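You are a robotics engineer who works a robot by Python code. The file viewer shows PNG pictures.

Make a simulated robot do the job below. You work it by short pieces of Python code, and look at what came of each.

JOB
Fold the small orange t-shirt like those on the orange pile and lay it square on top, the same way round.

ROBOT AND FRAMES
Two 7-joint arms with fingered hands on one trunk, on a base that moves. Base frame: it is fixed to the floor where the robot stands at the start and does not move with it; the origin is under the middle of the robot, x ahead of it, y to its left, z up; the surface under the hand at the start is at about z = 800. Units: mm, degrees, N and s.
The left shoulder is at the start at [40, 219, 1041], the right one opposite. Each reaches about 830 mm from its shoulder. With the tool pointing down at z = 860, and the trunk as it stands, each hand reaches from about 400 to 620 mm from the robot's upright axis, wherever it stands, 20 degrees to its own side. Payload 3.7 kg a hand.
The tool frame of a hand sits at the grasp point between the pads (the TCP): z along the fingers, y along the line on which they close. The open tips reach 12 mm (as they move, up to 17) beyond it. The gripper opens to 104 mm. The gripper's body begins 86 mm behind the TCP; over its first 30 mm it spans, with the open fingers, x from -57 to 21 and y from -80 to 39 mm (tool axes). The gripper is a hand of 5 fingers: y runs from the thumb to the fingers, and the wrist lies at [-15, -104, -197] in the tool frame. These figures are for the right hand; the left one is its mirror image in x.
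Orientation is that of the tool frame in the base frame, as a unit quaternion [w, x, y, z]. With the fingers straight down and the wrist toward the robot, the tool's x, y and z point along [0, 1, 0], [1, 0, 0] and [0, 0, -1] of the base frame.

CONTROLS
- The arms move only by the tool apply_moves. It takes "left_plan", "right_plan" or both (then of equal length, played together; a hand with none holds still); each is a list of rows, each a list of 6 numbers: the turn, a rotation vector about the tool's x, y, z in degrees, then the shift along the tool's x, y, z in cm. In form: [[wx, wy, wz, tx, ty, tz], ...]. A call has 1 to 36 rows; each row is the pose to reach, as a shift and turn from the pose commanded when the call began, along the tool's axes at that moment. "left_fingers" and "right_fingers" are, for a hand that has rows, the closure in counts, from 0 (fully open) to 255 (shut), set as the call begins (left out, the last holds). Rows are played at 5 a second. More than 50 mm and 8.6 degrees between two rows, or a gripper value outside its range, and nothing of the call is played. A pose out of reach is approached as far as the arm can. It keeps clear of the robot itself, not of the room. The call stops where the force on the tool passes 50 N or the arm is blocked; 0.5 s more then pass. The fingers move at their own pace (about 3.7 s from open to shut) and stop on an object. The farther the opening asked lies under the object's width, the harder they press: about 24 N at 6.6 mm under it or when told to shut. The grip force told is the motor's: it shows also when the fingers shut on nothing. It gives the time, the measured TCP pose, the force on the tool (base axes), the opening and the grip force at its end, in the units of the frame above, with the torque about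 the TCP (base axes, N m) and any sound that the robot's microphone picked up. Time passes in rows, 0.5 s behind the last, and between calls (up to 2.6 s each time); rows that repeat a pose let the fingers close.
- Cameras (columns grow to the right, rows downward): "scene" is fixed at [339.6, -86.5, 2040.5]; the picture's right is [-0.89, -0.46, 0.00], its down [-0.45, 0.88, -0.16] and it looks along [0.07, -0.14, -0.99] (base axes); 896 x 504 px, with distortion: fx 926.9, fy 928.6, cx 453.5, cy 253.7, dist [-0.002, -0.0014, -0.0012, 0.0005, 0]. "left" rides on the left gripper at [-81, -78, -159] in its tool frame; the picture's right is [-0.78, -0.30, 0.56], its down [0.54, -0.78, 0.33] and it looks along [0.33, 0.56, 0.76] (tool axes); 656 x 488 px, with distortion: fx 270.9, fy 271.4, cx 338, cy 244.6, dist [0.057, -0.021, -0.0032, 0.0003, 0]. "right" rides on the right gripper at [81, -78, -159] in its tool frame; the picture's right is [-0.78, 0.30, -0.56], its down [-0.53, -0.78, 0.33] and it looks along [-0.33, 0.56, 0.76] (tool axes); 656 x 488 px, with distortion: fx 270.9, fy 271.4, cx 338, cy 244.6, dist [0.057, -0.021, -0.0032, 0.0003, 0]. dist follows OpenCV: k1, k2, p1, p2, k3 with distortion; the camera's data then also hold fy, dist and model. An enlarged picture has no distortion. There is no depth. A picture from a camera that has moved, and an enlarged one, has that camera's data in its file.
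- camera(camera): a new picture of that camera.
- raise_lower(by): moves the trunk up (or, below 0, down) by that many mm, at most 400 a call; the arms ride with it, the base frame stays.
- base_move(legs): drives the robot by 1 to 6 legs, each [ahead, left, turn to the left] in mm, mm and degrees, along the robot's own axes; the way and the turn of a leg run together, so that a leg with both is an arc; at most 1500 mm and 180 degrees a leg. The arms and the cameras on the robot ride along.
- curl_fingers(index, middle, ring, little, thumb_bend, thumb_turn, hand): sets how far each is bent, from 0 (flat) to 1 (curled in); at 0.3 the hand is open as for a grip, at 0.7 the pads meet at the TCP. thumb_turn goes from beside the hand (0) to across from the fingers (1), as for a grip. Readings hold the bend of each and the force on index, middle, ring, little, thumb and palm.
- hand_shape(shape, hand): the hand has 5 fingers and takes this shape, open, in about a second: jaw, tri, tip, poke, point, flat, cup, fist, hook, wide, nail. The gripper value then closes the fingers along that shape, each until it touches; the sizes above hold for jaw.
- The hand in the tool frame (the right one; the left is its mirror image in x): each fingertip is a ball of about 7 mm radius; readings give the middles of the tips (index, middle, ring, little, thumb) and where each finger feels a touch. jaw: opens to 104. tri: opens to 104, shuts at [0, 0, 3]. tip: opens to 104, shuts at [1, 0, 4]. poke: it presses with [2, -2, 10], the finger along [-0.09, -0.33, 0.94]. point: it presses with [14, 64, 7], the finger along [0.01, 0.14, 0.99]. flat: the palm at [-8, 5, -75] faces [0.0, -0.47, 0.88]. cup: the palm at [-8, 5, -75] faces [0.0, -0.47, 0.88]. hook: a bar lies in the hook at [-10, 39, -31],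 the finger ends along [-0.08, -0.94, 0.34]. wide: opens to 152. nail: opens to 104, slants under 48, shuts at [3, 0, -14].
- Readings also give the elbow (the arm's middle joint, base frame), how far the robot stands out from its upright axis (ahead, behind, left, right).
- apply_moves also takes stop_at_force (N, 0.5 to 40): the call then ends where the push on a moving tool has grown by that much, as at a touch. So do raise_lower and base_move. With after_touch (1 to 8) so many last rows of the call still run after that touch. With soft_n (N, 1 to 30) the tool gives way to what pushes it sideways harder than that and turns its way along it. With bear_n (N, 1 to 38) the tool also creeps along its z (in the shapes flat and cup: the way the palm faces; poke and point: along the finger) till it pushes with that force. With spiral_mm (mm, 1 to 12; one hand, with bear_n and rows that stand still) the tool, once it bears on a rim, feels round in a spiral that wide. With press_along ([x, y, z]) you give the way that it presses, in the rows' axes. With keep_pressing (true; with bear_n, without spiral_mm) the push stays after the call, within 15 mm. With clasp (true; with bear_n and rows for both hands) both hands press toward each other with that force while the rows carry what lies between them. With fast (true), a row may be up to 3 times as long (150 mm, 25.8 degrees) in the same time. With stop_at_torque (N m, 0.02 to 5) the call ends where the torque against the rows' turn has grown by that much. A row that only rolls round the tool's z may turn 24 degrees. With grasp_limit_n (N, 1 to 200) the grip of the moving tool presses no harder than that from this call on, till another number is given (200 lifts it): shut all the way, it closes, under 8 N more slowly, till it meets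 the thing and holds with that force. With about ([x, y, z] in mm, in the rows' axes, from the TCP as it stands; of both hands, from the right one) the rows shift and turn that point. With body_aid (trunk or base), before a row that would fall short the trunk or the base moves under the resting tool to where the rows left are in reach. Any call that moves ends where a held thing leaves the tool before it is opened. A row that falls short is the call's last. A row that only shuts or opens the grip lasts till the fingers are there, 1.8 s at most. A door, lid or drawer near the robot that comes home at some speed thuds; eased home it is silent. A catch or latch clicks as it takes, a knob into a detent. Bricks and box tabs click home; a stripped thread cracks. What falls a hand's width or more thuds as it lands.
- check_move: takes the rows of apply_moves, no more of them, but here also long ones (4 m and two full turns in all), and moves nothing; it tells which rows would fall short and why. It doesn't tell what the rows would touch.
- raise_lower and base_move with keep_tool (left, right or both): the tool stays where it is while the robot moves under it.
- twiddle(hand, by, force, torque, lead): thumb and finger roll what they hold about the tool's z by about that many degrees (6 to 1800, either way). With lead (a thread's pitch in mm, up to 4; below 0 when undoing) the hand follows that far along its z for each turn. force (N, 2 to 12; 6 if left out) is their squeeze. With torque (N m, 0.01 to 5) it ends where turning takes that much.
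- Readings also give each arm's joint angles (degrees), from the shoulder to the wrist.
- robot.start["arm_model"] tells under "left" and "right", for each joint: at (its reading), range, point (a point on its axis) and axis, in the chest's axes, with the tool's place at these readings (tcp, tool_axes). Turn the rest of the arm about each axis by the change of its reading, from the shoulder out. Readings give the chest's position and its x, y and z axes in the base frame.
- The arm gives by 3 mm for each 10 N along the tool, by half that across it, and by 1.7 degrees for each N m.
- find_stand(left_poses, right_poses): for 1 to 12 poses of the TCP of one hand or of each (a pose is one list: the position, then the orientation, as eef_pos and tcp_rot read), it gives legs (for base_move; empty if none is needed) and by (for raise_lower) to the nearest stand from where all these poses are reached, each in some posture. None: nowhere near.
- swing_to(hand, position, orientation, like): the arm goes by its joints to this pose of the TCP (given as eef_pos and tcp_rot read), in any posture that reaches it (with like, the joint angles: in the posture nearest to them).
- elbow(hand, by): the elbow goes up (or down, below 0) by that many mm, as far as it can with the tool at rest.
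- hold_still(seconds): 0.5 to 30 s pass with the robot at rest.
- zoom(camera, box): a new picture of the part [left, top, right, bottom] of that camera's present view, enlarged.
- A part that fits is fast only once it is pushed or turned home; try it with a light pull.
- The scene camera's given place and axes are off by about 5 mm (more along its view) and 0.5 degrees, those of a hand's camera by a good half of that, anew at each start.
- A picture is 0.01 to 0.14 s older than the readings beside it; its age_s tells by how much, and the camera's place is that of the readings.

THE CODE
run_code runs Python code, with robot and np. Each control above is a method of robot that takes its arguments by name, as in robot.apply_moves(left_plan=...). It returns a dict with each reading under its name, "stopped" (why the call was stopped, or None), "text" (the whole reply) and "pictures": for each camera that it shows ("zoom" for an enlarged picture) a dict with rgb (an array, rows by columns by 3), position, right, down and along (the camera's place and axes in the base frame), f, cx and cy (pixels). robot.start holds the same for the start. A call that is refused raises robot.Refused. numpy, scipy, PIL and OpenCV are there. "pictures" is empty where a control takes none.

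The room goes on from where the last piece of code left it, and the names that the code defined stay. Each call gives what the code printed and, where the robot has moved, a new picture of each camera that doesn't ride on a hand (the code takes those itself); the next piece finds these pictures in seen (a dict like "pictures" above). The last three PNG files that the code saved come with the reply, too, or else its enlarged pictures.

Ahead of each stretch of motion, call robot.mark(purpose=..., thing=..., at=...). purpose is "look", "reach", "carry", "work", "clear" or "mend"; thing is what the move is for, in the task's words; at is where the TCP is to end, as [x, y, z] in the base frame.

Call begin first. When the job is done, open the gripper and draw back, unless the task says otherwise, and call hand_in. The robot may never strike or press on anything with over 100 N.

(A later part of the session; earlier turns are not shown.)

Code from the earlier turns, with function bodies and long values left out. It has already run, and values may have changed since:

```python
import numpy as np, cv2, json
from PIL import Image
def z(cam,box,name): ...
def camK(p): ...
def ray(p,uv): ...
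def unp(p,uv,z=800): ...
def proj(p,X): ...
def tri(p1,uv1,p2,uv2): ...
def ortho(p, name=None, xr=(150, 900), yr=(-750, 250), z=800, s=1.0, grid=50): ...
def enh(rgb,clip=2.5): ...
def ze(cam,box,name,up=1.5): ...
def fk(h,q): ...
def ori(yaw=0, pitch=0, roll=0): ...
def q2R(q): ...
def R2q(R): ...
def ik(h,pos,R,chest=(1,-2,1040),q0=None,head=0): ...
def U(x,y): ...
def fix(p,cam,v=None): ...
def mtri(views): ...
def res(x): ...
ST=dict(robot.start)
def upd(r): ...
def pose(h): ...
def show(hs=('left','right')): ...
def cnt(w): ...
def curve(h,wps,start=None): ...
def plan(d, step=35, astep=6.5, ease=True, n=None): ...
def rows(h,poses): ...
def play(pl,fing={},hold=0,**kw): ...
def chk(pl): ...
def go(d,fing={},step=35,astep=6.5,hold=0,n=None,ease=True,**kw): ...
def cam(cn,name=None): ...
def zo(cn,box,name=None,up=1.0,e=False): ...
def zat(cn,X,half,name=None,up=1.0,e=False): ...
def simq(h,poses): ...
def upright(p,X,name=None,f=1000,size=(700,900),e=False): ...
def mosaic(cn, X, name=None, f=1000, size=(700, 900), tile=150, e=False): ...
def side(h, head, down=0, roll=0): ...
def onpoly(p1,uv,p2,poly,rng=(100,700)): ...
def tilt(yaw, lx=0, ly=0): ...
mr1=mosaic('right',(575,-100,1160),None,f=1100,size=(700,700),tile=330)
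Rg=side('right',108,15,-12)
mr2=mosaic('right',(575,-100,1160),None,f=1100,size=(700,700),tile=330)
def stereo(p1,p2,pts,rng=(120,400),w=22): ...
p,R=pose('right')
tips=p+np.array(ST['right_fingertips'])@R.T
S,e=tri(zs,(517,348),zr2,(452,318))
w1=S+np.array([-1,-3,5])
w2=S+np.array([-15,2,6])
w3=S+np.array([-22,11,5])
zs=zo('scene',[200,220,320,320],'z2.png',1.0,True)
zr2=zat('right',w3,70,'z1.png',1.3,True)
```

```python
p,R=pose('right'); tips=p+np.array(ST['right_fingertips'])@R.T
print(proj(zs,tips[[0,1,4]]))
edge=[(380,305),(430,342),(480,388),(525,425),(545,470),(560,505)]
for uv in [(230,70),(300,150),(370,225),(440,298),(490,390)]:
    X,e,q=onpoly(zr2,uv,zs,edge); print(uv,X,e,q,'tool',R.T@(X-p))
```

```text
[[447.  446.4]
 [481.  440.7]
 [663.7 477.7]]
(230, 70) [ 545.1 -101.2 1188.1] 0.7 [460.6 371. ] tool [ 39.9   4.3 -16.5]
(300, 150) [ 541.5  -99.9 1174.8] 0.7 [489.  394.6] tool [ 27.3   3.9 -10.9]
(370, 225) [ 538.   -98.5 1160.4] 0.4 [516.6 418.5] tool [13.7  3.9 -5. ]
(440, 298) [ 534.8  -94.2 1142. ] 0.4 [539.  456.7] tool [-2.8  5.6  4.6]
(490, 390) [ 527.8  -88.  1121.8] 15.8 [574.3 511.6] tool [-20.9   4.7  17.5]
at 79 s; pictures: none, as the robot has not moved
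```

```python
tg=p+R@np.array([2,2,11.])
go({'right':[(tg,Rg)]},n=2)
zr2=zat('right',tg,70,'z1.png',1.3,True)
go({'right':[(tg,Rg)]},{'right':255},n=1,hold=6)
zs=zo('scene',[200,240,320,340],'z2.png',1.0,True)
zr3=zat('right',tg,70,'z3.png',1.3,True)
```

```text
t 80.7 stopped None chest [4.0, -141.8, 1200.7] base [1.4, -142.5, 0.1]
right [529.7, -87.5, 1145.5] [-0.525, 0.533, 0.589, 0.305] F [-0.2, -0.1, 0.0] w 25.3 gf 0.1 ff [0.1, 0.0, 0.0, 0.0, 0.0, 0.0] q [91.8, 36.8, -91.6, 93.7, 122.9, -22.0, 56.3]
t 83.0 stopped None chest [3.9, -142.0, 1200.7] base [1.4, -142.5, 0.1]
right [530.4, -88.0, 1145.9] [-0.527, 0.531, 0.591, 0.302] F [-0.1, 0.1, 0.3] w 0.0 gf 23.7 ff [0.1, 0.0, 0.0, 0.0, 0.0, 0.0] q [91.0, 36.6, -90.5, 93.0, 123.6, -23.1, 55.1]
at 83 s; pictures: scene, z1.png, z2.png, z3.png
```

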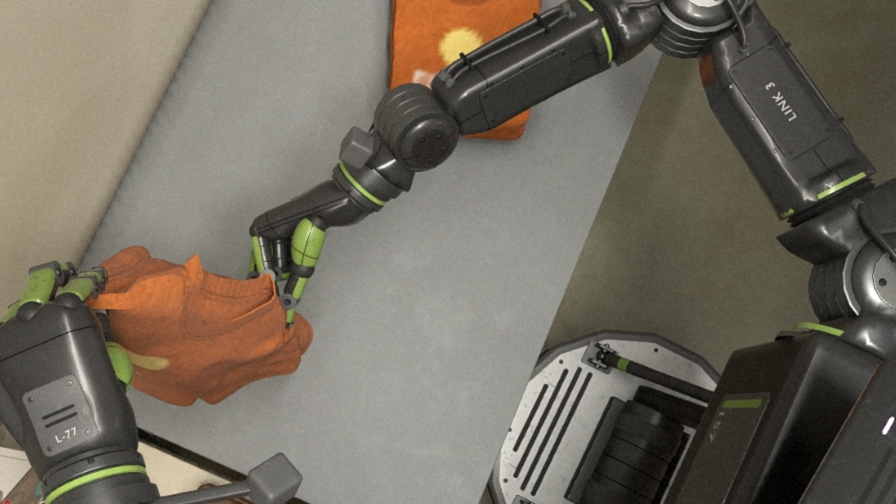

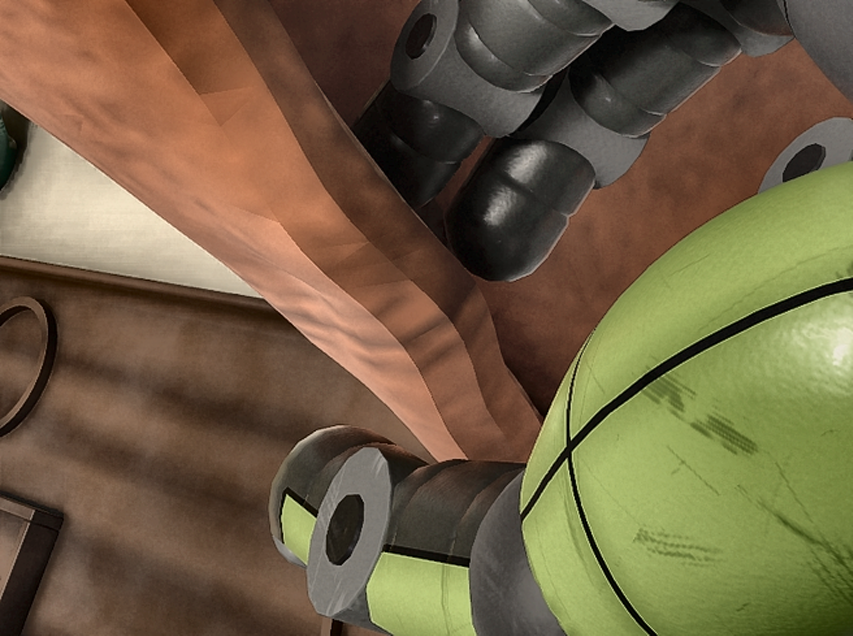

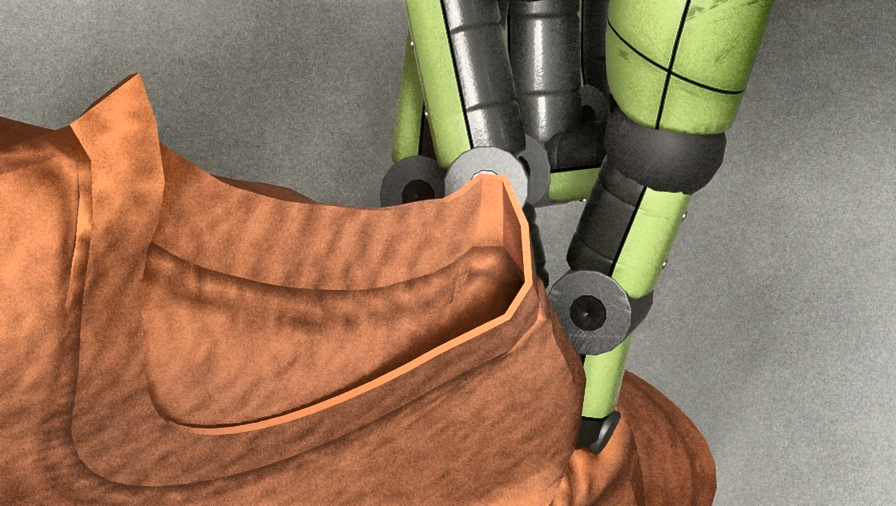

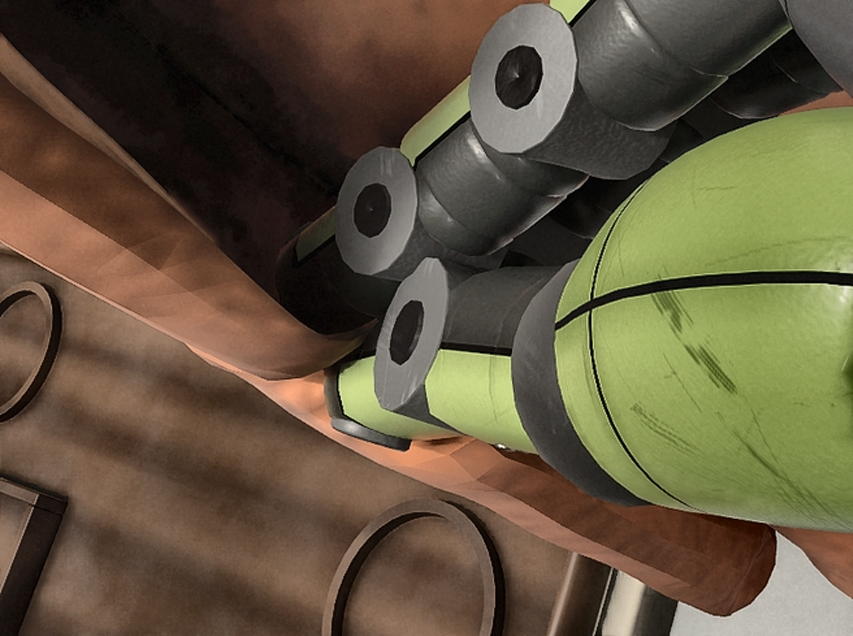

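```python
robot.mark(purpose='work',thing='small orange t-shirt: hang it level by both shoulders',at=[640,-278,1330])
d={'left':[((615,-30,1385),ori(-27,40)),((640,-5,1330),ori(-12,38))],
   'right':[((580,-228,1208),side('right',65,30,32)),((640,-278,1330),ori(12,38))]}
pl=plan(d,step=28,astep=6.2); r=chk(pl)
print([round(np.linalg.norm(a[0]-b[0])) for a,b in zip(pl['left'],pl['right'])])
if r['text'].startswith('every'):
    go(d,step=28,astep=6.2,hold=4)
pl_=cam('left','l.png'); pr=cam('right','r.png')
```

```text
every row is in reach
left fingertips at the last pose, as now bent (base frame): [[640.0, -15.0, 1329.0], [647.0, 1.0, 1328.0], [603.0, 29.0, 1379.0], [602.0, 40.0, 1383.0], [636.0, -3.0, 1324.0]]
right fingertips at the last pose, as now bent (base frame): [[639.0, -269.0, 1327.0], [648.0, -286.0, 1328.0], [601.0, -313.0, 1375.0], [600.0, -324.0, 1379.0], [638.0, -280.0, 1324.0]]
[276, 275, 273, 272, 271, 270, 270, 269, 268, 266, 265, 264, 264, 264, 266, 268, 271, 273]
t 88.9 stopped None chest [3.9, -142.2, 1201.0] base [1.4, -142.5, 0.1]
left [640.4, -5.1, 1331.1] [0.255, 0.736, 0.593, 0.206] F [-0.1, -1.2, -0.9] w 0.0 gf 24.2 ff [0.1, 0.0, 0.0, 0.0, 0.1, 0.1] q [106.0, 38.3, -70.9, 90.6, -127.5, 61.6, -134.3]
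right [639.5, -278.4, 1329.9] [0.204, 0.596, 0.733, 0.256] F [-0.2, 0.0, -0.2] w 0.0 gf 24.2 ff [0.0, 0.0, 0.1, 0.0, 0.0, 0.1] q [99.0, 36.0, -60.2, 91.2, 48.1, -67.4, 42.1]
at 89 s; pictures: scene, l.png, r.png
```

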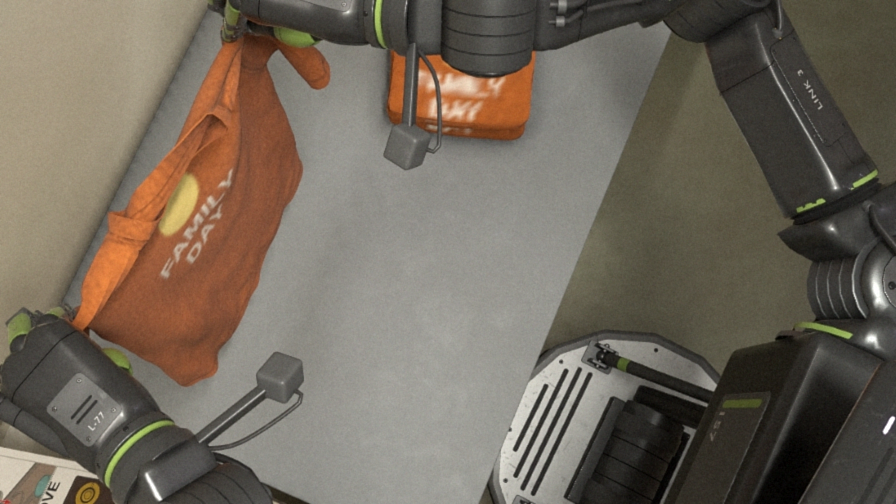

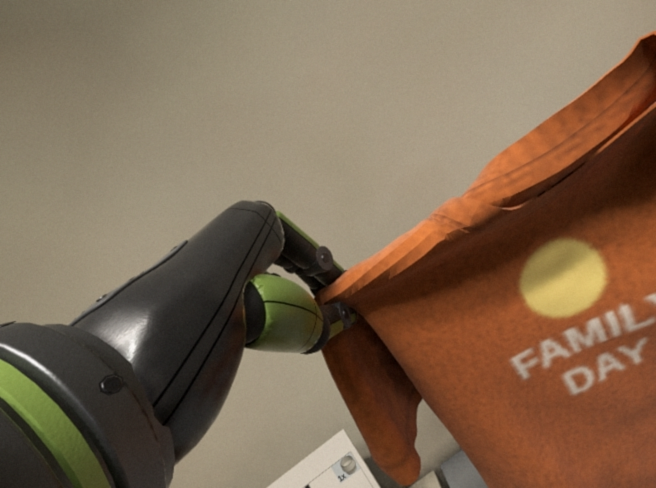

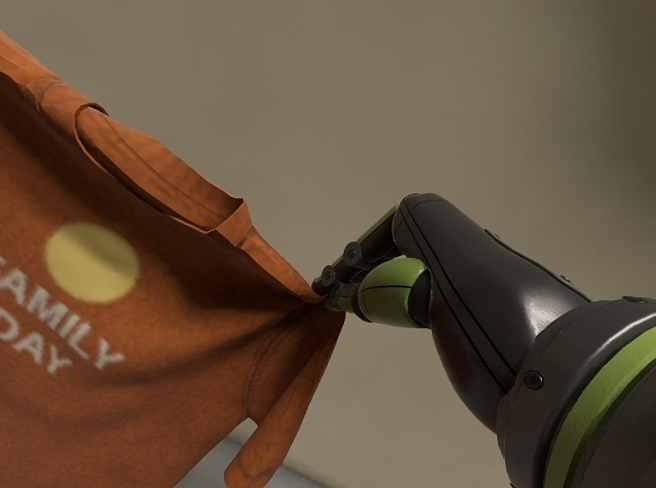

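```python
zs=zo('scene',[40,20,400,420],'z1.png',1.6,True)
ps=cam('scene'); pl_=cam('left'); pr=cam('right')
def blob(p):
    hsv=cv2.cvtColor(p['rgb'],cv2.COLOR_RGB2HSV); r=p['rgb'].astype(float)
    m=((r[...,1]/(r[...,0]+1)>0.72)&(r[...,2]/(r[...,0]+1)<0.6)&(r[...,0]>80)&(r[...,1]<r[...,0])).astype(np.uint8)
    n,l,st,ce=cv2.connectedComponentsWithStats(cv2.morphologyEx(m,cv2.MORPH_OPEN,np.ones((5,5))))
    return [(ce[i].round(1),st[i,4]) for i in range(1,n) if st[i,4]>300]
print(blob(ps),blob(pl_),blob(pr))
for zz in(900,925,950): print(zz,unp(ps,[(301,168),(215,372),(185,385),(262,262)],zz))
print(tri(pl_,(563,279),pr,(92,262)))
```

```text
[(array([179.4, 205.3]), np.int32(1359))] [(array([562.9, 278.4]), np.int32(5204))] [(array([ 91.2, 262.2]), np.int32(5562))]
900 [[ 647.8 -267.5  900. ]
 [ 619.9    5.2  900. ]
 [ 644.8   35.4  900. ]
 [ 634.  -139.8  900. ]]
925 [[ 641.1 -263.6  925. ]
 [ 613.7    3.1  925. ]
 [ 638.1   32.7  925. ]
 [ 627.5 -138.7  925. ]]
950 [[ 634.3 -259.6  950. ]
 [ 607.6    1.1  950. ]
 [ 631.4   30.   950. ]
 [ 621.1 -137.6  950. ]]
(array([ 637.2, -131.8, 1243.6]), np.float64(3.4441367406974757))
at 91 s; pictures: z1.png
```

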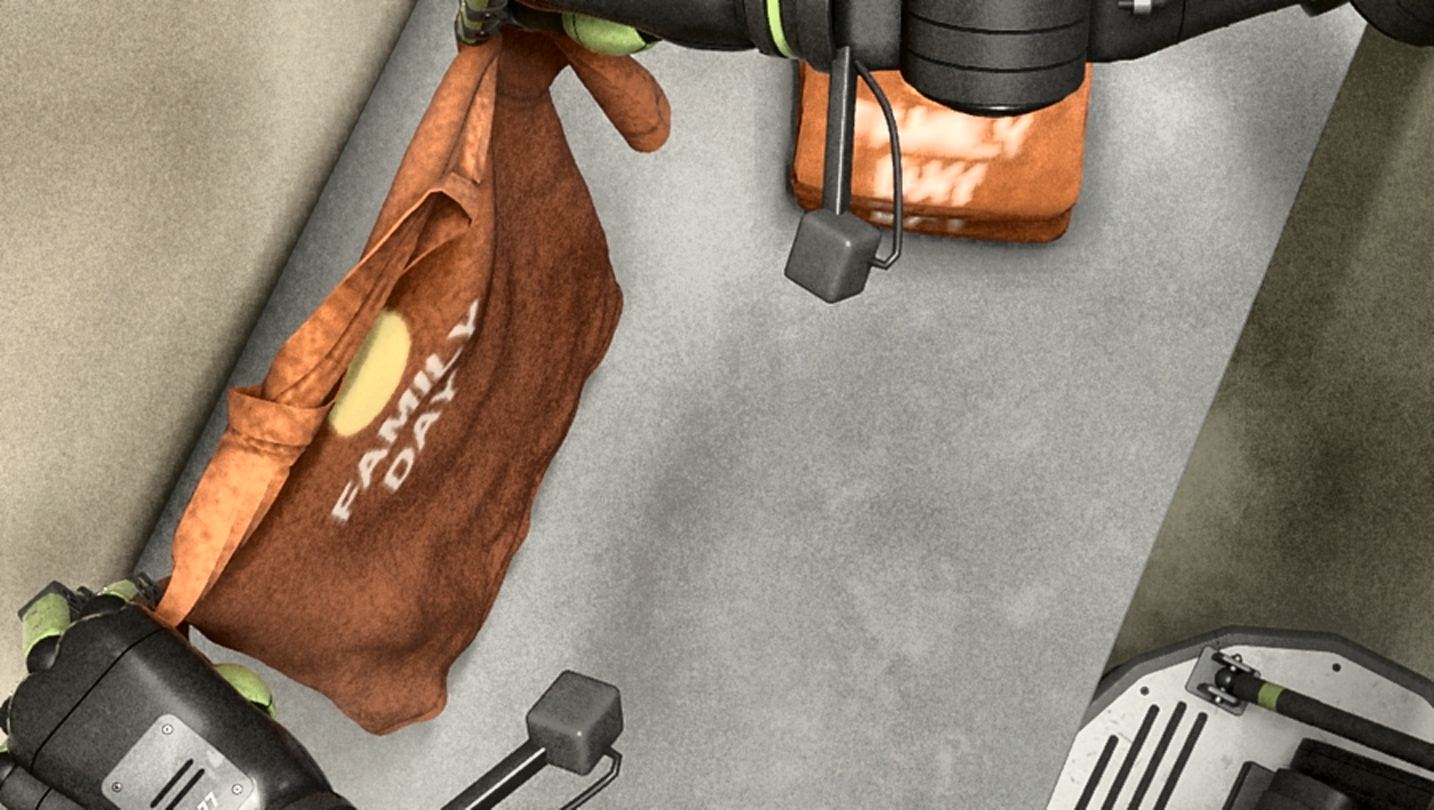

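```python
yc=-160; hw=137
def pair(x,z,yaw,pt,hw=hw,yc=yc): return ((x,yc+hw,z),ori(-yaw,pt)),((x,yc-hw,z),ori(yaw,pt))
def both(L): return {'left':[a for a,b in L],'right':[b for a,b in L]}
for xf,yw,pt in((330,15,30),(330,20,20),(345,20,20)):
    d=both([pair(740,1300,12,42),pair(795,1250,12,45),pair(560,1010,14,35),pair(400,858,yw,pt+4),pair(xf,824,yw,pt)])
    pl=plan(d,step=30); print(len(pl['left'])); chk(pl)
    for h in pl: 
        o=simq(h,pl[h]); print(h,len(o),o[-1],max(e for q,e in o),fk(h,o[-1][0])[2][[3,5]])
```

```text
29
left hand would fall short: row 16, 17, 18, 19, 20, 21, 22, 23, 24, 25, 26, 27, 28, 29 (row 16: joint 5 at its end (1 is at the shoulder); short by 28.0 mm and 1.0 degrees; another posture of the arm reaches the last pose; with body_aid the robot looks for a place from which the rows are in reach)
left fingertips at the last pose, as now bent (base frame): [[329.0, -33.0, 821.0], [336.0, -18.0, 820.0], [302.0, 10.0, 878.0], [302.0, 21.0, 882.0], [326.0, -21.0, 817.0]]
right fingertips at the last pose, as now bent (base frame): [[327.0, -290.0, 821.0], [339.0, -306.0, 821.0], [300.0, -333.0, 880.0], [300.0, -345.0, 883.0], [328.0, -302.0, 819.0]]
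left 29 (array([ -31.2,   29.2,   -9.8,  131.8, -162. ,   28.3, -170. ]), np.float64(66.75033251870792)) 66.75033251870792 [[ -88.5  372.5 -248.4]
 [ 178.3  249.9 -248.1]]
right 29 (array([  3.3,  60.2, -68. , 132.9, -48.3, -55.3,  91.1]), np.float64(0.00013396588141536354)) 0.00061991529409312 [[  56.3 -483.7 -171.3]
 [ 146.9 -218.5 -258.4]]
29
left hand would fall short: row 16, 17, 18, 19, 20, 21, 22, 23, 24, 25, 26, 27, 28, 29 (row 16: joint 5 at its end (1 is at the shoulder); short by 28.0 mm and 1.0 degrees; another posture of the arm reaches the last pose; with body_aid the robot looks for a place from which the rows are in reach)
left fingertips at the last pose, as now bent (base frame): [[328.0, -33.0, 821.0], [336.0, -18.0, 820.0], [315.0, 9.0, 883.0], [316.0, 20.0, 888.0], [325.0, -20.0, 818.0]]
right fingertips at the last pose, as now bent (base frame): [[325.0, -290.0, 821.0], [339.0, -305.0, 820.0], [313.0, -332.0, 885.0], [315.0, -344.0, 889.0], [327.0, -302.0, 819.0]]
left 29 (array([ -23.7,   30.1,  -13.8,  134.6, -162. ,   45.8, -170. ]), np.float64(43.93111226275592)) 43.93111226275592 [[ -54.3  375.3 -261.5]
 [ 199.4  233.5 -220.2]]
right 29 (array([ 13.1,  63.6, -70.2, 136.1, -25.8, -52.7,  79.1]), np.float64(0.00015820725052652633)) 0.00061991529409312 [[  81.5 -493.2 -150.7]
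 [ 175.2 -225.8 -227.4]]
29
left hand would fall short: row 16, 17, 18, 19, 20, 21, 22, 23, 24, 25, 26, 27, 28, 29 (row 16: joint 5 at its end (1 is at the shoulder); short by 19.0 mm and 0.0 degrees; another posture of the arm reaches the last pose; with body_aid the robot looks for a place from which the rows are in reach)
left fingertips at the last pose, as now bent (base frame): [[343.0, -33.0, 821.0], [351.0, -18.0, 820.0], [330.0, 9.0, 883.0], [331.0, 20.0, 888.0], [340.0, -20.0, 818.0]]
right fingertips at the last pose, as now bent (base frame): [[340.0, -290.0, 821.0], [354.0, -305.0, 820.0], [328.0, -332.0, 885.0], [329.0, -344.0, 889.0], [342.0, -302.0, 819.0]]
left 29 (array([ -20.5,   29.4,  -14.8,  132.9, -162. ,   47. , -170. ]), np.float64(40.99089682231308)) 40.99089682231308 [[ -40.4  371.8 -268. ]
 [ 212.6  230.5 -220.8]]
right 29 (array([ 15.5,  62.8, -69.7, 134.4, -22.7, -51.6,  77.9]), np.float64(0.0001333771829049869)) 0.0006088945766701385 [[  89.  -490.9 -152.5]
 [ 190.2 -225.9 -227.4]]
at 91 s; pictures: scene
```

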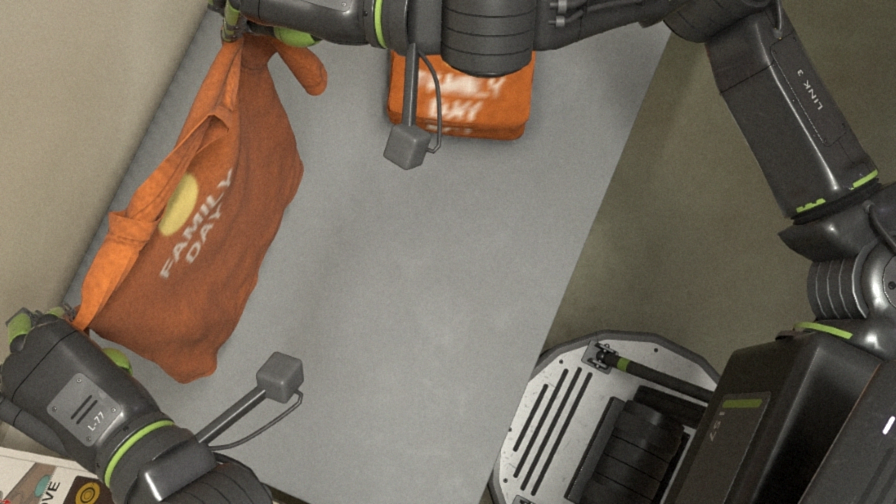

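```python
def chk1(pl):
    a={h+'_plan':rows(h,ps[:36]) for h,ps in pl.items()}
    t=robot.check_move(**a)['text']; return ' | '.join(l for l in t.split('\n') if 'fingertips' not in l)[:330]
for xf,yw,pt,pm in((335,20,0,15),(335,35,0,15),(335,35,10,20),(335,45,15,20),(335,20,-10,10),(360,30,5,15),(400,25,10,20)):
    d=both([pair(740,1300,12,42),pair(795,1250,12,42),pair(560,1010,(12+yw)/2,pm),pair(xf+70,858,yw,pt+2),pair(xf,820,yw,pt)])
    pl=plan(d,step=30); print(xf,yw,pt,chk1(pl))
    o=simq('left',pl['left']); print('   ',o[-1],max(e for q,e in o))
```

```text
335 20 0 left hand would fall short: row 28, 29 (row 28: joint 5 at its end (1 is at the shoulder); short by 3.0 mm and 0.0 degrees; another posture of the arm reaches the last pose; with body_aid the robot looks for a place from which the rows are in reach)
    (array([  49.7,   51.4,  -89.3,  133.1, -162. ,   70.2, -109.9]), np.float64(13.199537660650593)) 13.199537660650593
335 35 0 every row is in reach
    (array([  54.5,   55.4,  -95.6,  132.1, -160.7,   56.1, -120.8]), np.float64(0.00019312964607406653)) 0.0008357201544903584
335 35 10 every row is in reach
    (array([  -5.1,   42.6,  -33.2,  133.3, -162. ,   55.3, -161.6]), np.float64(0.0033237442501730563)) 0.009723015710618128
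335 45 15 every row is in reach
    (array([  11.5,   59.3,  -54.6,  130.3, -162. ,   35. , -150.6]), np.float64(0.0017741643871114511)) 0.004458143296704221
335 20 -10 every row is in reach
    (array([  60.8,   47.8,  -97.6,  129.9, -150.1,   71.6, -107.7]), np.float64(0.00014903445809952292)) 0.0008357201544903584
360 30 5 every row is in reach
    (array([   9.7,   44.2,  -44.3,  130. , -162. ,   63.4, -149.3]), np.float64(0.02667786606031487)) 0.02667786606031487
400 25 10 left hand would fall short: row 28 (row 28: joint 5, 7 at its end (1 is at the shoulder); short by 4.0 mm and 0.0 degrees; another posture of the arm reaches the last pose; with body_aid the robot looks for a place from which the rows are in reach)
    (array([  -1.7,   26.1,  -23.2,  124.7, -162. ,   64. , -170. ]), np.float64(8.087892939389462)) 8.087892939389462
at 91 s; pictures: scene
```

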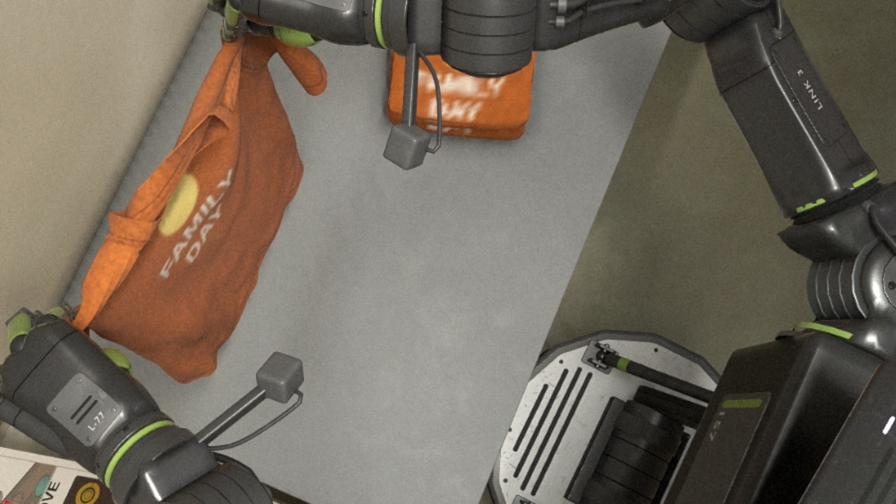

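```python
xf,yw,pt,pm=335,35,0,15
d=both([pair(740,1300,12,42),pair(795,1250,12,42),pair(560,1010,(12+yw)/2,pm),pair(xf+70,858,yw,pt+2),pair(xf,822,yw,pt)])
pl=plan(d,step=26); s_=chk1(pl); print(len(pl['left']),s_)
if s_.startswith('every'):
    robot.mark(purpose='work',thing='small orange t-shirt: lay it flat, print down',at=[xf,yc-hw,822])
    play(pl); show()
pl_=cam('left','l.png'); pr=cam('right','r.png'); ps=cam('scene'); ortho(ps,'o1.png',xr=(200,900),yr=(-600,200),s=1.3,z=803);
```

```text
33 every row is in reach
t 98.2 stopped None chest [1.5, -142.5, 1201.1] base [1.4, -142.5, 0.1]
left [334.8, -24.8, 821.8] [0.0, 0.887, 0.462, 0.001] F [0.3, -0.7, -0.1] w 0.0 gf 23.9 ff [0.0, 0.0, 0.0, 0.0, 0.1, 0.0] q [53.8, 55.5, -94.4, 132.3, -160.4, 56.4, -121.4]
right [333.8, -299.7, 822.1] [0.002, 0.463, 0.887, -0.001] F [-0.2, 0.5, 0.0] w 0.0 gf 24.2 ff [0.1, 0.0, 0.0, 0.1, 0.1, 0.1] q [43.4, 63.7, -82.7, 133.0, 23.3, -51.6, 49.0]
at 99 s; pictures: scene, l.png, r.png, o1.png
```

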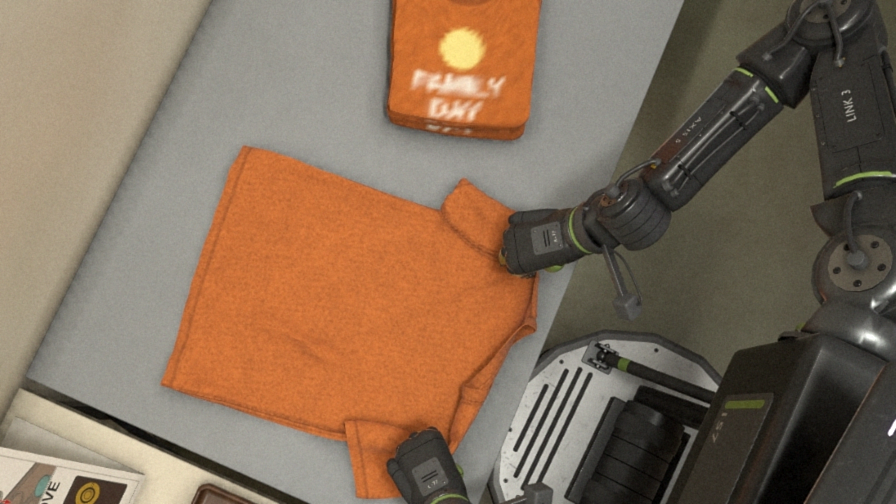

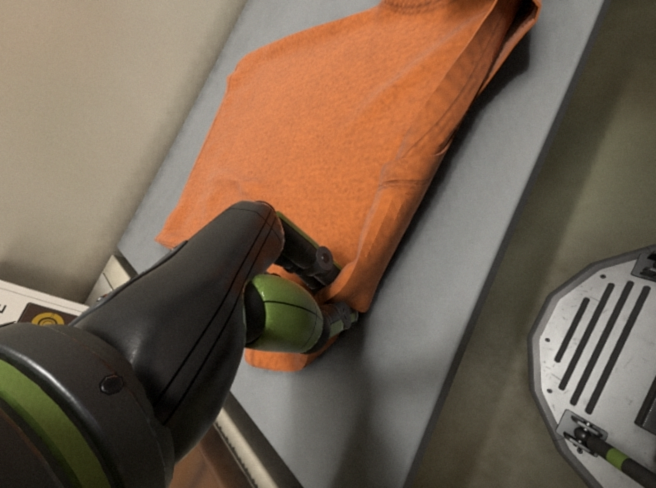

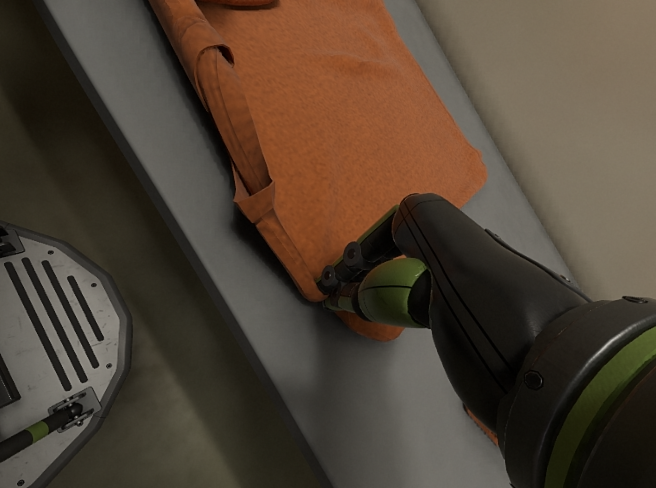

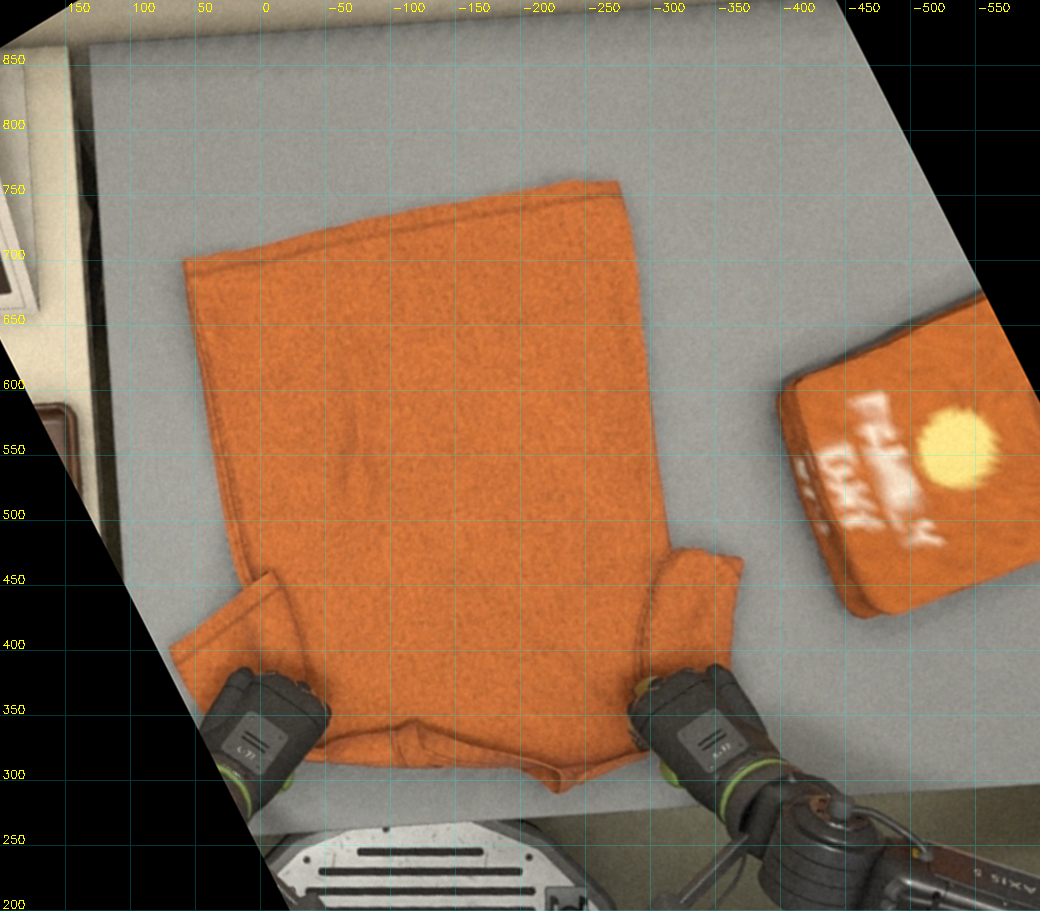

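```python
d=both([pair(322,838,40,0),pair(318,870,42,0),pair(340,950,45,0,hw=175)])
pl=plan(d,step=18); s_=chk1(pl); print(len(pl['left']),s_)
if s_.startswith('every'):
    robot.mark(purpose='clear',thing='small orange t-shirt',at=[340,yc-175,950])
    pl={h:[pose(h)]*3+pl[h] for h in pl}
    play(pl,{'left':cnt(30),'right':cnt(30)}); show()
pl_=cam('left','l.png'); pr=cam('right','r.png'); ps=cam('scene'); ortho(ps,'o1.png',xr=(200,900),yr=(-600,200),s=1.3,z=803);
```

```text
10 every row is in reach
t 102.9 stopped None chest [1.4, -142.3, 1201.1] base [1.4, -142.5, 0.1]
left [340.2, 14.9, 950.4] [0.001, 0.924, 0.383, 0.0] F [0.3, -0.3, 0.0] w 32.2 gf 0.1 ff [0.0, 0.1, 0.0, 0.1, 0.0, 0.1] q [75.1, 70.3, -87.6, 140.9, -121.2, 53.9, -147.5]
right [340.1, -334.4, 950.7] [-0.002, 0.381, 0.925, 0.0] F [-0.2, -0.2, 0.1] w 31.0 gf 0.1 ff [0.0, 0.0, 0.0, 0.0, 0.0, 0.0] q [62.6, 77.7, -74.0, 139.7, 65.9, -52.2, 20.9]
at 103 s; pictures: scene, l.png, r.png, o1.png
```

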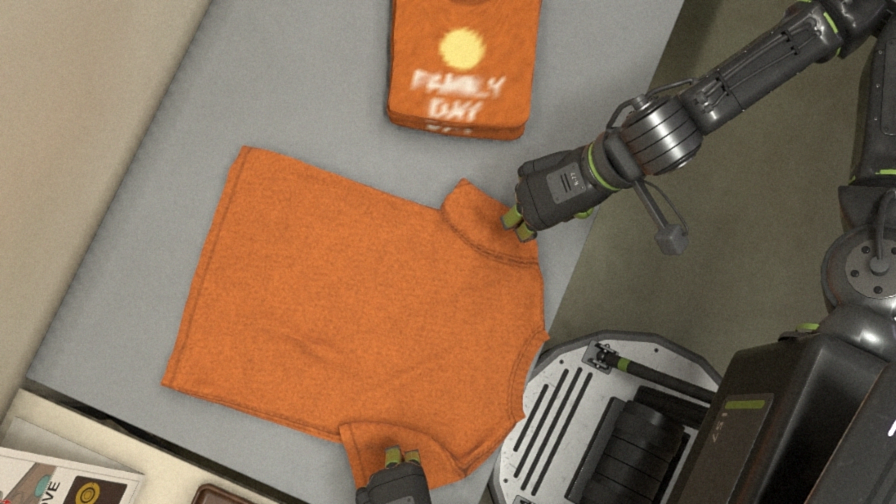

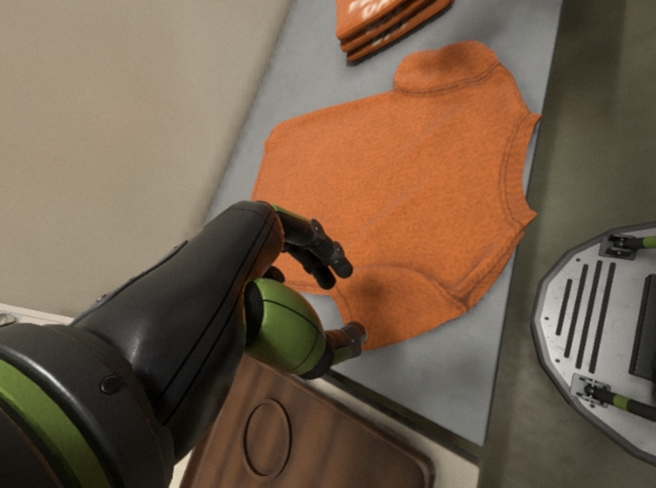

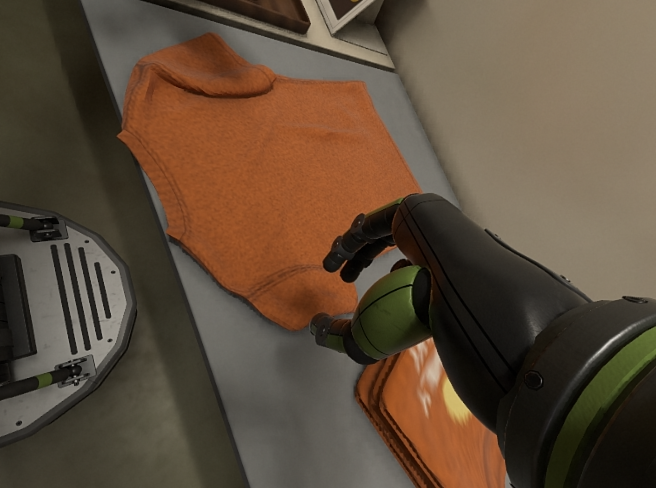

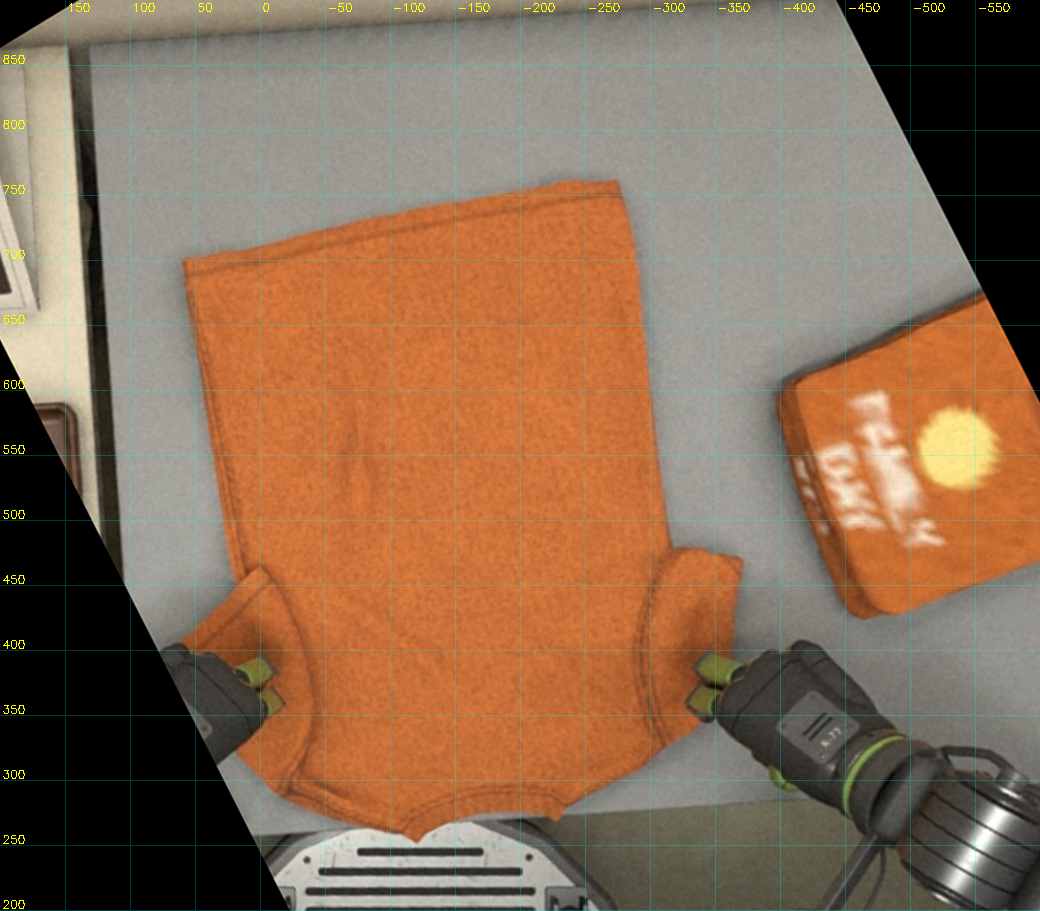

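```python
def omos(cn,name,xr,yr,z=803,s=1.5,tile=220,grid=50,e=False):
    p=cam(cn); H0,W0=p['rgb'].shape[:2]
    xs=np.arange(xr[1],xr[0],-1/s); ys=np.arange(yr[1],yr[0],-1/s); Y,X=np.meshgrid(ys,xs); H,W=X.shape
    P=np.c_[X.ravel(),Y.ravel(),np.full(X.size,z)]
    uv0=proj(p,P); ok=(uv0[:,0]>=0)&(uv0[:,0]<W0)&(uv0[:,1]>=0)&(uv0[:,1]<H0)
    out=ortho(p,None,xr,yr,z,s,0).reshape(-1,3).copy(); done=~ok; tw=tile; th=tile*H0/W0
    lo=uv0[ok].min(0); hi=uv0[ok].max(0)
    for x0 in np.arange(lo[0],hi[0],tw*.9):
        for y0 in np.arange(lo[1],hi[1],th*.9):
            x1=min(max(x0-4,0),W0-tw); y1=min(max(y0-4,0),H0-th)
            m=(~done)&(uv0[:,0]>=x1)&(uv0[:,0]<x1+tw)&(uv0[:,1]>=y1)&(uv0[:,1]<y1+th)
            if m.sum()<200: continue
            q=zo(cn,[x1,y1,x1+tw,y1+th]); uv=proj(q,P).astype(np.float32); h,w=q['rgb'].shape[:2]
            im=cv2.remap(q['rgb'],uv[:,0].reshape(H,W),uv[:,1].reshape(H,W),cv2.INTER_LINEAR).reshape(-1,3)
            m=(~done)&(uv[:,0]>=1)&(uv[:,0]<w-2)&(uv[:,1]>=1)&(uv[:,1]<h-2)
            out[m]=im[m]; done|=m
    im=out.reshape(H,W,3)
    if e: im=enh(im,2.0)
    raw=im.copy()
    if grid:
        ov=im.copy()
        gx=range(int(np.ceil(xr[0]/grid)*grid),xr[1],grid); gy=range(int(np.ceil(yr[0]/grid)*grid),yr[1],grid)
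        for x in gx: r=int(round((xr[1]-x)*s)); cv2.line(ov,(0,r),(W,r),(0,255,255),1)
        for y in gy: c=int(round((yr[1]-y)*s)); cv2.line(ov,(c,0),(c,H),(0,255,255),1)
        im=cv2.addWeighted(im,0.78,ov,0.22,0)
        for x in gx: cv2.putText(im,str(x),(2,int(round((xr[1]-x)*s))-2),0,0.42,(255,255,0),1)
        for y in gy: cv2.putText(im,str(y),(int(round((yr[1]-y)*s))+2,12),0,0.42,(255,255,0),1)
    if name: Image.fromarray(im).save(name)
    return raw
o_=omos('scene','o1.png',(230,790),(-640,120),z=805,s=1.7,tile=330,e=True)
zr2=zo('right',[110,20,300,150],'z1.png',1.4,True)
zl2=zo('left',[370,20,540,140],'z2.png',1.4,True)
```

```text
at 103 s; pictures: o1.png, z1.png, z2.png
```

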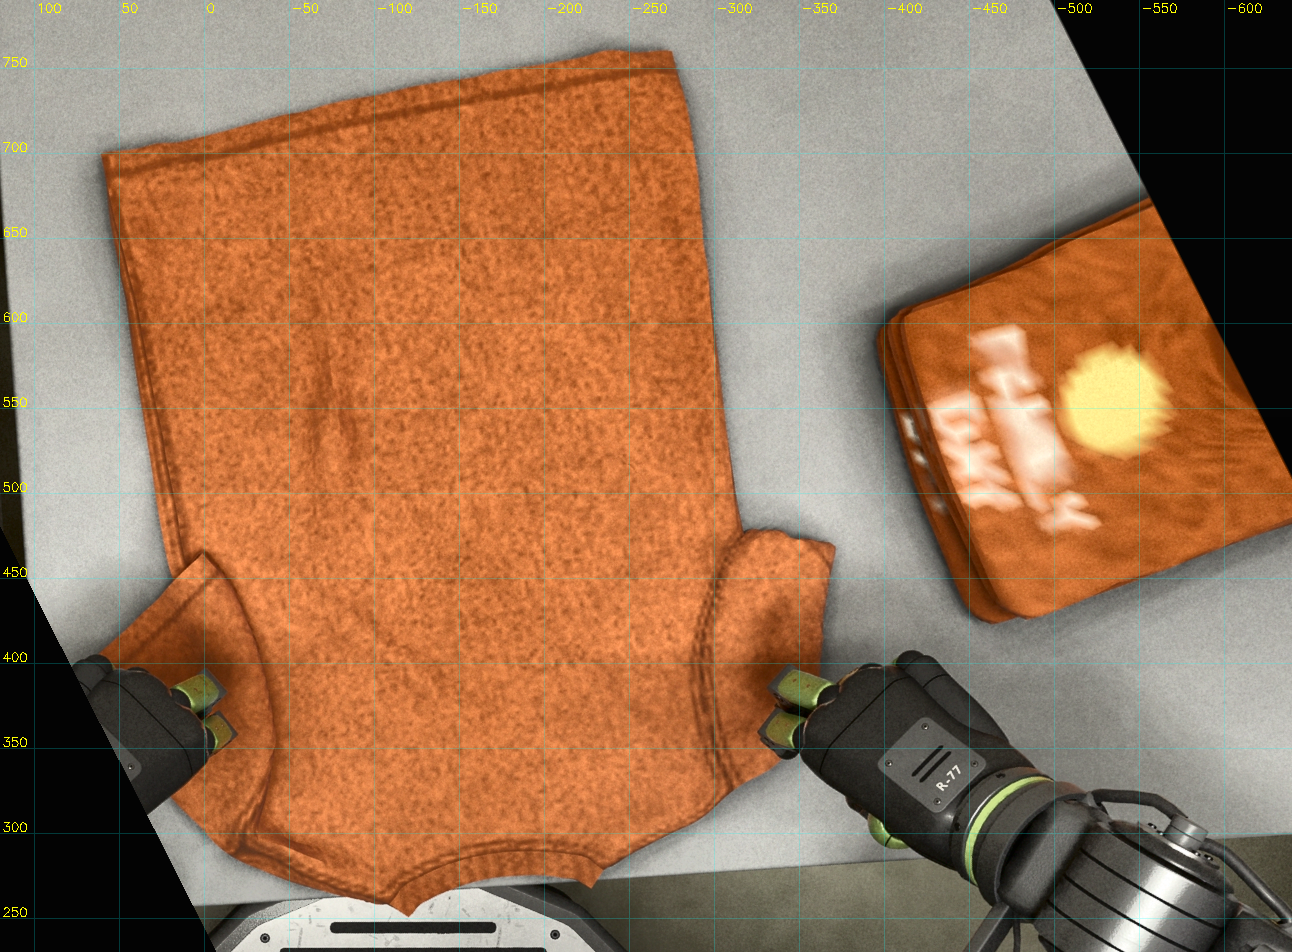

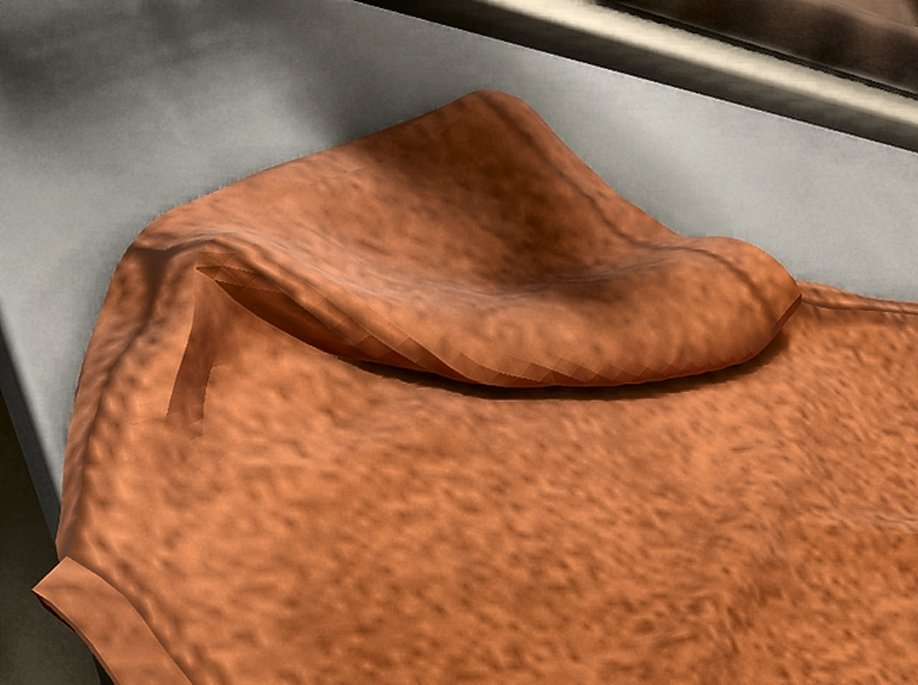

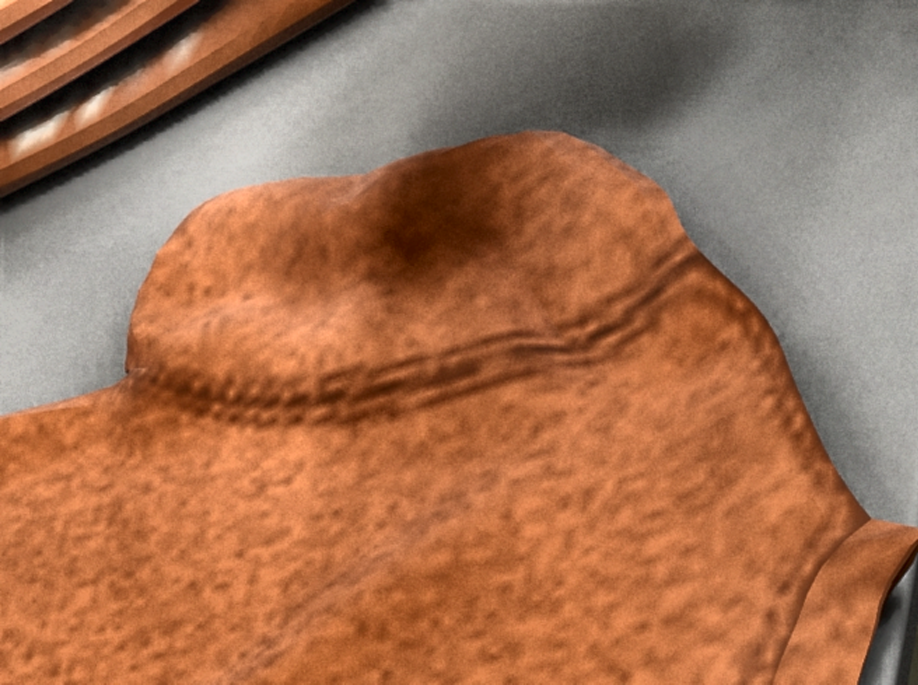

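```python
zl2=zo('left',[420,330,656,488],'z2.png',1.3,True)
print(unp(pl_,[(484,445),(500,300),(560,10)],800), pl_['position'], unp(pl_,[(484,445),(500,300),(560,10)],0))
AX=np.radians(8.5); EU=np.array([np.cos(AX),np.sin(AX),0]); EV=np.array([-np.sin(AX),np.cos(AX),0]); C0=np.array([466,-146,0.])
def S_(u,v,z): return C0+u*EU+v*EV+[0,0,z]
def UV(x,y): d=np.array([x,y,0])-C0; return round(d@EU),round(d@EV)
for n,pt in dict(hemL=(700,59),hemR=(760,-275),colL=(253,-120),colR=(268,-228),cuffL=(400,72),shL=(292,-22),shR=(323,-307),slR1=(345,-352),slR2=(468,-370),pitR=(478,-316)).items(): print(n,UV(*pt))
qL=np.array(ST['left_joint angles']); qR=np.array(ST['right_joint angles'])
def trial(h,wps,ch,head=0):
    q=qL if h=='left' else qR; out=[]
    for p,R in wps:
        q,e=ik(h,p,R,ch,q,head); out.append(round(e))
    return out,q.round()
for bx,zc in((0,1200),(0,1060),(40,1060),(40,1120),(70,1060),(70,1120)):
    ch=(bx+2,-142,zc); print('base',bx,zc)
    for yw,lx in((75,0),(75,12)):
        print('  R far',yw,lx,trial('right',[((500,-330,900),ori(60)),(S_(225,-158,805),tilt(yw,lx)),(S_(225,-95,870),tilt(yw,lx)),(S_(225,-44,815),tilt(yw,lx))],ch))
    print('  L near',trial('left',[((360,-150,900),ori(-65)),(S_(-118,-183,805),ori(-80)),(S_(-118,-95,890),ori(-80)),(S_(-118,-19,815),ori(-80))],ch))
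    print('  L far',trial('left',[((500,0,900),ori(-60)),(S_(225,152,805),ori(-65)),(S_(225,95,870),ori(-65)),(S_(225,50,815),ori(-65))],ch))
    print('  R near',trial('right',[((360,-150,900),ori(65)),(S_(-45,210,805),ori(90)),(S_(-45,95,940),ori(90)),(S_(-45,-60,815),ori(90))],ch))
```

```text
[[ 254.8   90.4  800. ]
 [ 269.5  -33.9  800. ]
 [ 290.2 -385.6  800. ]] [ 229.4   12.  1107.5] [[  321.2   294.4     0. ]
 [  373.9  -153.3     0. ]
 [  448.3 -1420.      0. ]]
hemL (262, 168)
hemR (272, -171)
colL (-207, 57)
colR (-208, -52)
cuffL (-33, 225)
shL (-154, 148)
shR (-165, -138)
slR1 (-150, -186)
slR2 (-31, -222)
pitR (-13, -170)
base 0 1200
  R far 75 0 ([0, 63, 43, 54], array([ 72.,  -5., -69.,   8., 103., -56., -78.]))
  R far 75 12 ([0, 34, 13, 24], array([ 71.,  -6., -77.,   8., 112., -47., -86.]))
  L near ([0, 0, 0, 0], array([  72.,   26., -107.,  108., -121.,   36., -168.]))
  L far ([30, 47, 59, 56], array([  80.,    6., -145.,   28., -162.,  -40.,  -93.]))
  R near ([0, 0, 0, 0], array([ 54.,  38., -75.,  93.,  88., -56., -46.]))
base 0 1060
  R far 75 0 ([0, 40, 32, 32], array([ 85.,  -5., -77.,   8., 110., -67., -70.]))
  R far 75 12 ([0, 8, 0, 0], array([ 83.,  -6., -61.,   8.,  94., -61., -76.]))
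  L near ([0, 0, 0, 0], array([  80.,   29.,  -88.,  118., -106.,   55., -169.]))
  L far ([51, 129, 130, 118], array([ 105.,   21., -129.,   79.,  -90.,   18., -170.]))
  R near ([0, 0, 0, 0], array([ 68.,  41., -71., 103.,  95., -67., -34.]))
base 40 1060
  R far 75 0 ([0, 8, 0, 0], array([ 84.,  -6., -71.,   8., 104., -71., -69.]))
  R far 75 12 ([0, 0, 0, 0], array([ 76.,  12., -69.,  49.,  90., -58., -51.]))
  L near ([0, 0, 0, 0], array([  80.,   29.,  -90.,  126., -112.,   56., -160.]))
  L far ([37, 112, 113, 99], array([ 106.,   23., -129.,   85.,  -90.,   19., -170.]))
  R near ([0, 0, 0, 0], array([ 68.,  45., -72., 113.,  93., -64., -28.]))
base 40 1120
  R far 75 0 ([0, 15, 2, 6], array([ 78.,  -6., -62.,   8.,  95., -66., -72.]))
  R far 75 12 ([0, 0, 0, 0], array([ 71.,  10., -69.,  44.,  90., -53., -57.]))
  L near ([0, 0, 0, 0], array([  73.,   29.,  -95.,  123., -121.,   52., -161.]))
  L far ([28, 103, 104, 93], array([ 102.,   19., -136.,   81.,  -90.,   11., -170.]))
  R near ([0, 0, 0, 0], array([ 62.,  45., -76., 110.,  88., -59., -32.]))
base 70 1060
  R far 75 0 ([0, 0, 0, 0], array([ 78.,  10., -69.,  43.,  95., -68., -49.]))
  R far 75 12 ([0, 0, 0, 0], array([ 75.,  18., -71.,  62.,  87., -56., -42.]))
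  L near ([0, 0, 0, 0], array([  80.,   29.,  -92.,  131., -117.,   57., -152.]))
  L far ([26, 100, 100, 85], array([ 107.,   26., -129.,   89.,  -90.,   20., -170.]))
  R near ([0, 0, 0, 0], array([ 68.,  48., -74., 120.,  91., -62., -23.]))
base 70 1120
  R far 75 0 ([0, 0, 0, 0], array([ 73.,   7., -68.,  38.,  94., -64., -55.]))
  R far 75 12 ([0, 0, 0, 0], array([ 69.,  16., -72.,  58.,  86., -51., -47.]))
  L near ([0, 0, 0, 0], array([  72.,   29.,  -96.,  128., -127.,   54., -154.]))
  L far ([18, 91, 91, 78], array([ 104.,   21., -137.,   85.,  -90.,   11., -170.]))
  R near ([0, 0, 0, 0], array([ 62.,  47., -77., 117.,  85., -57., -27.]))
at 103 s; pictures: z2.png
```

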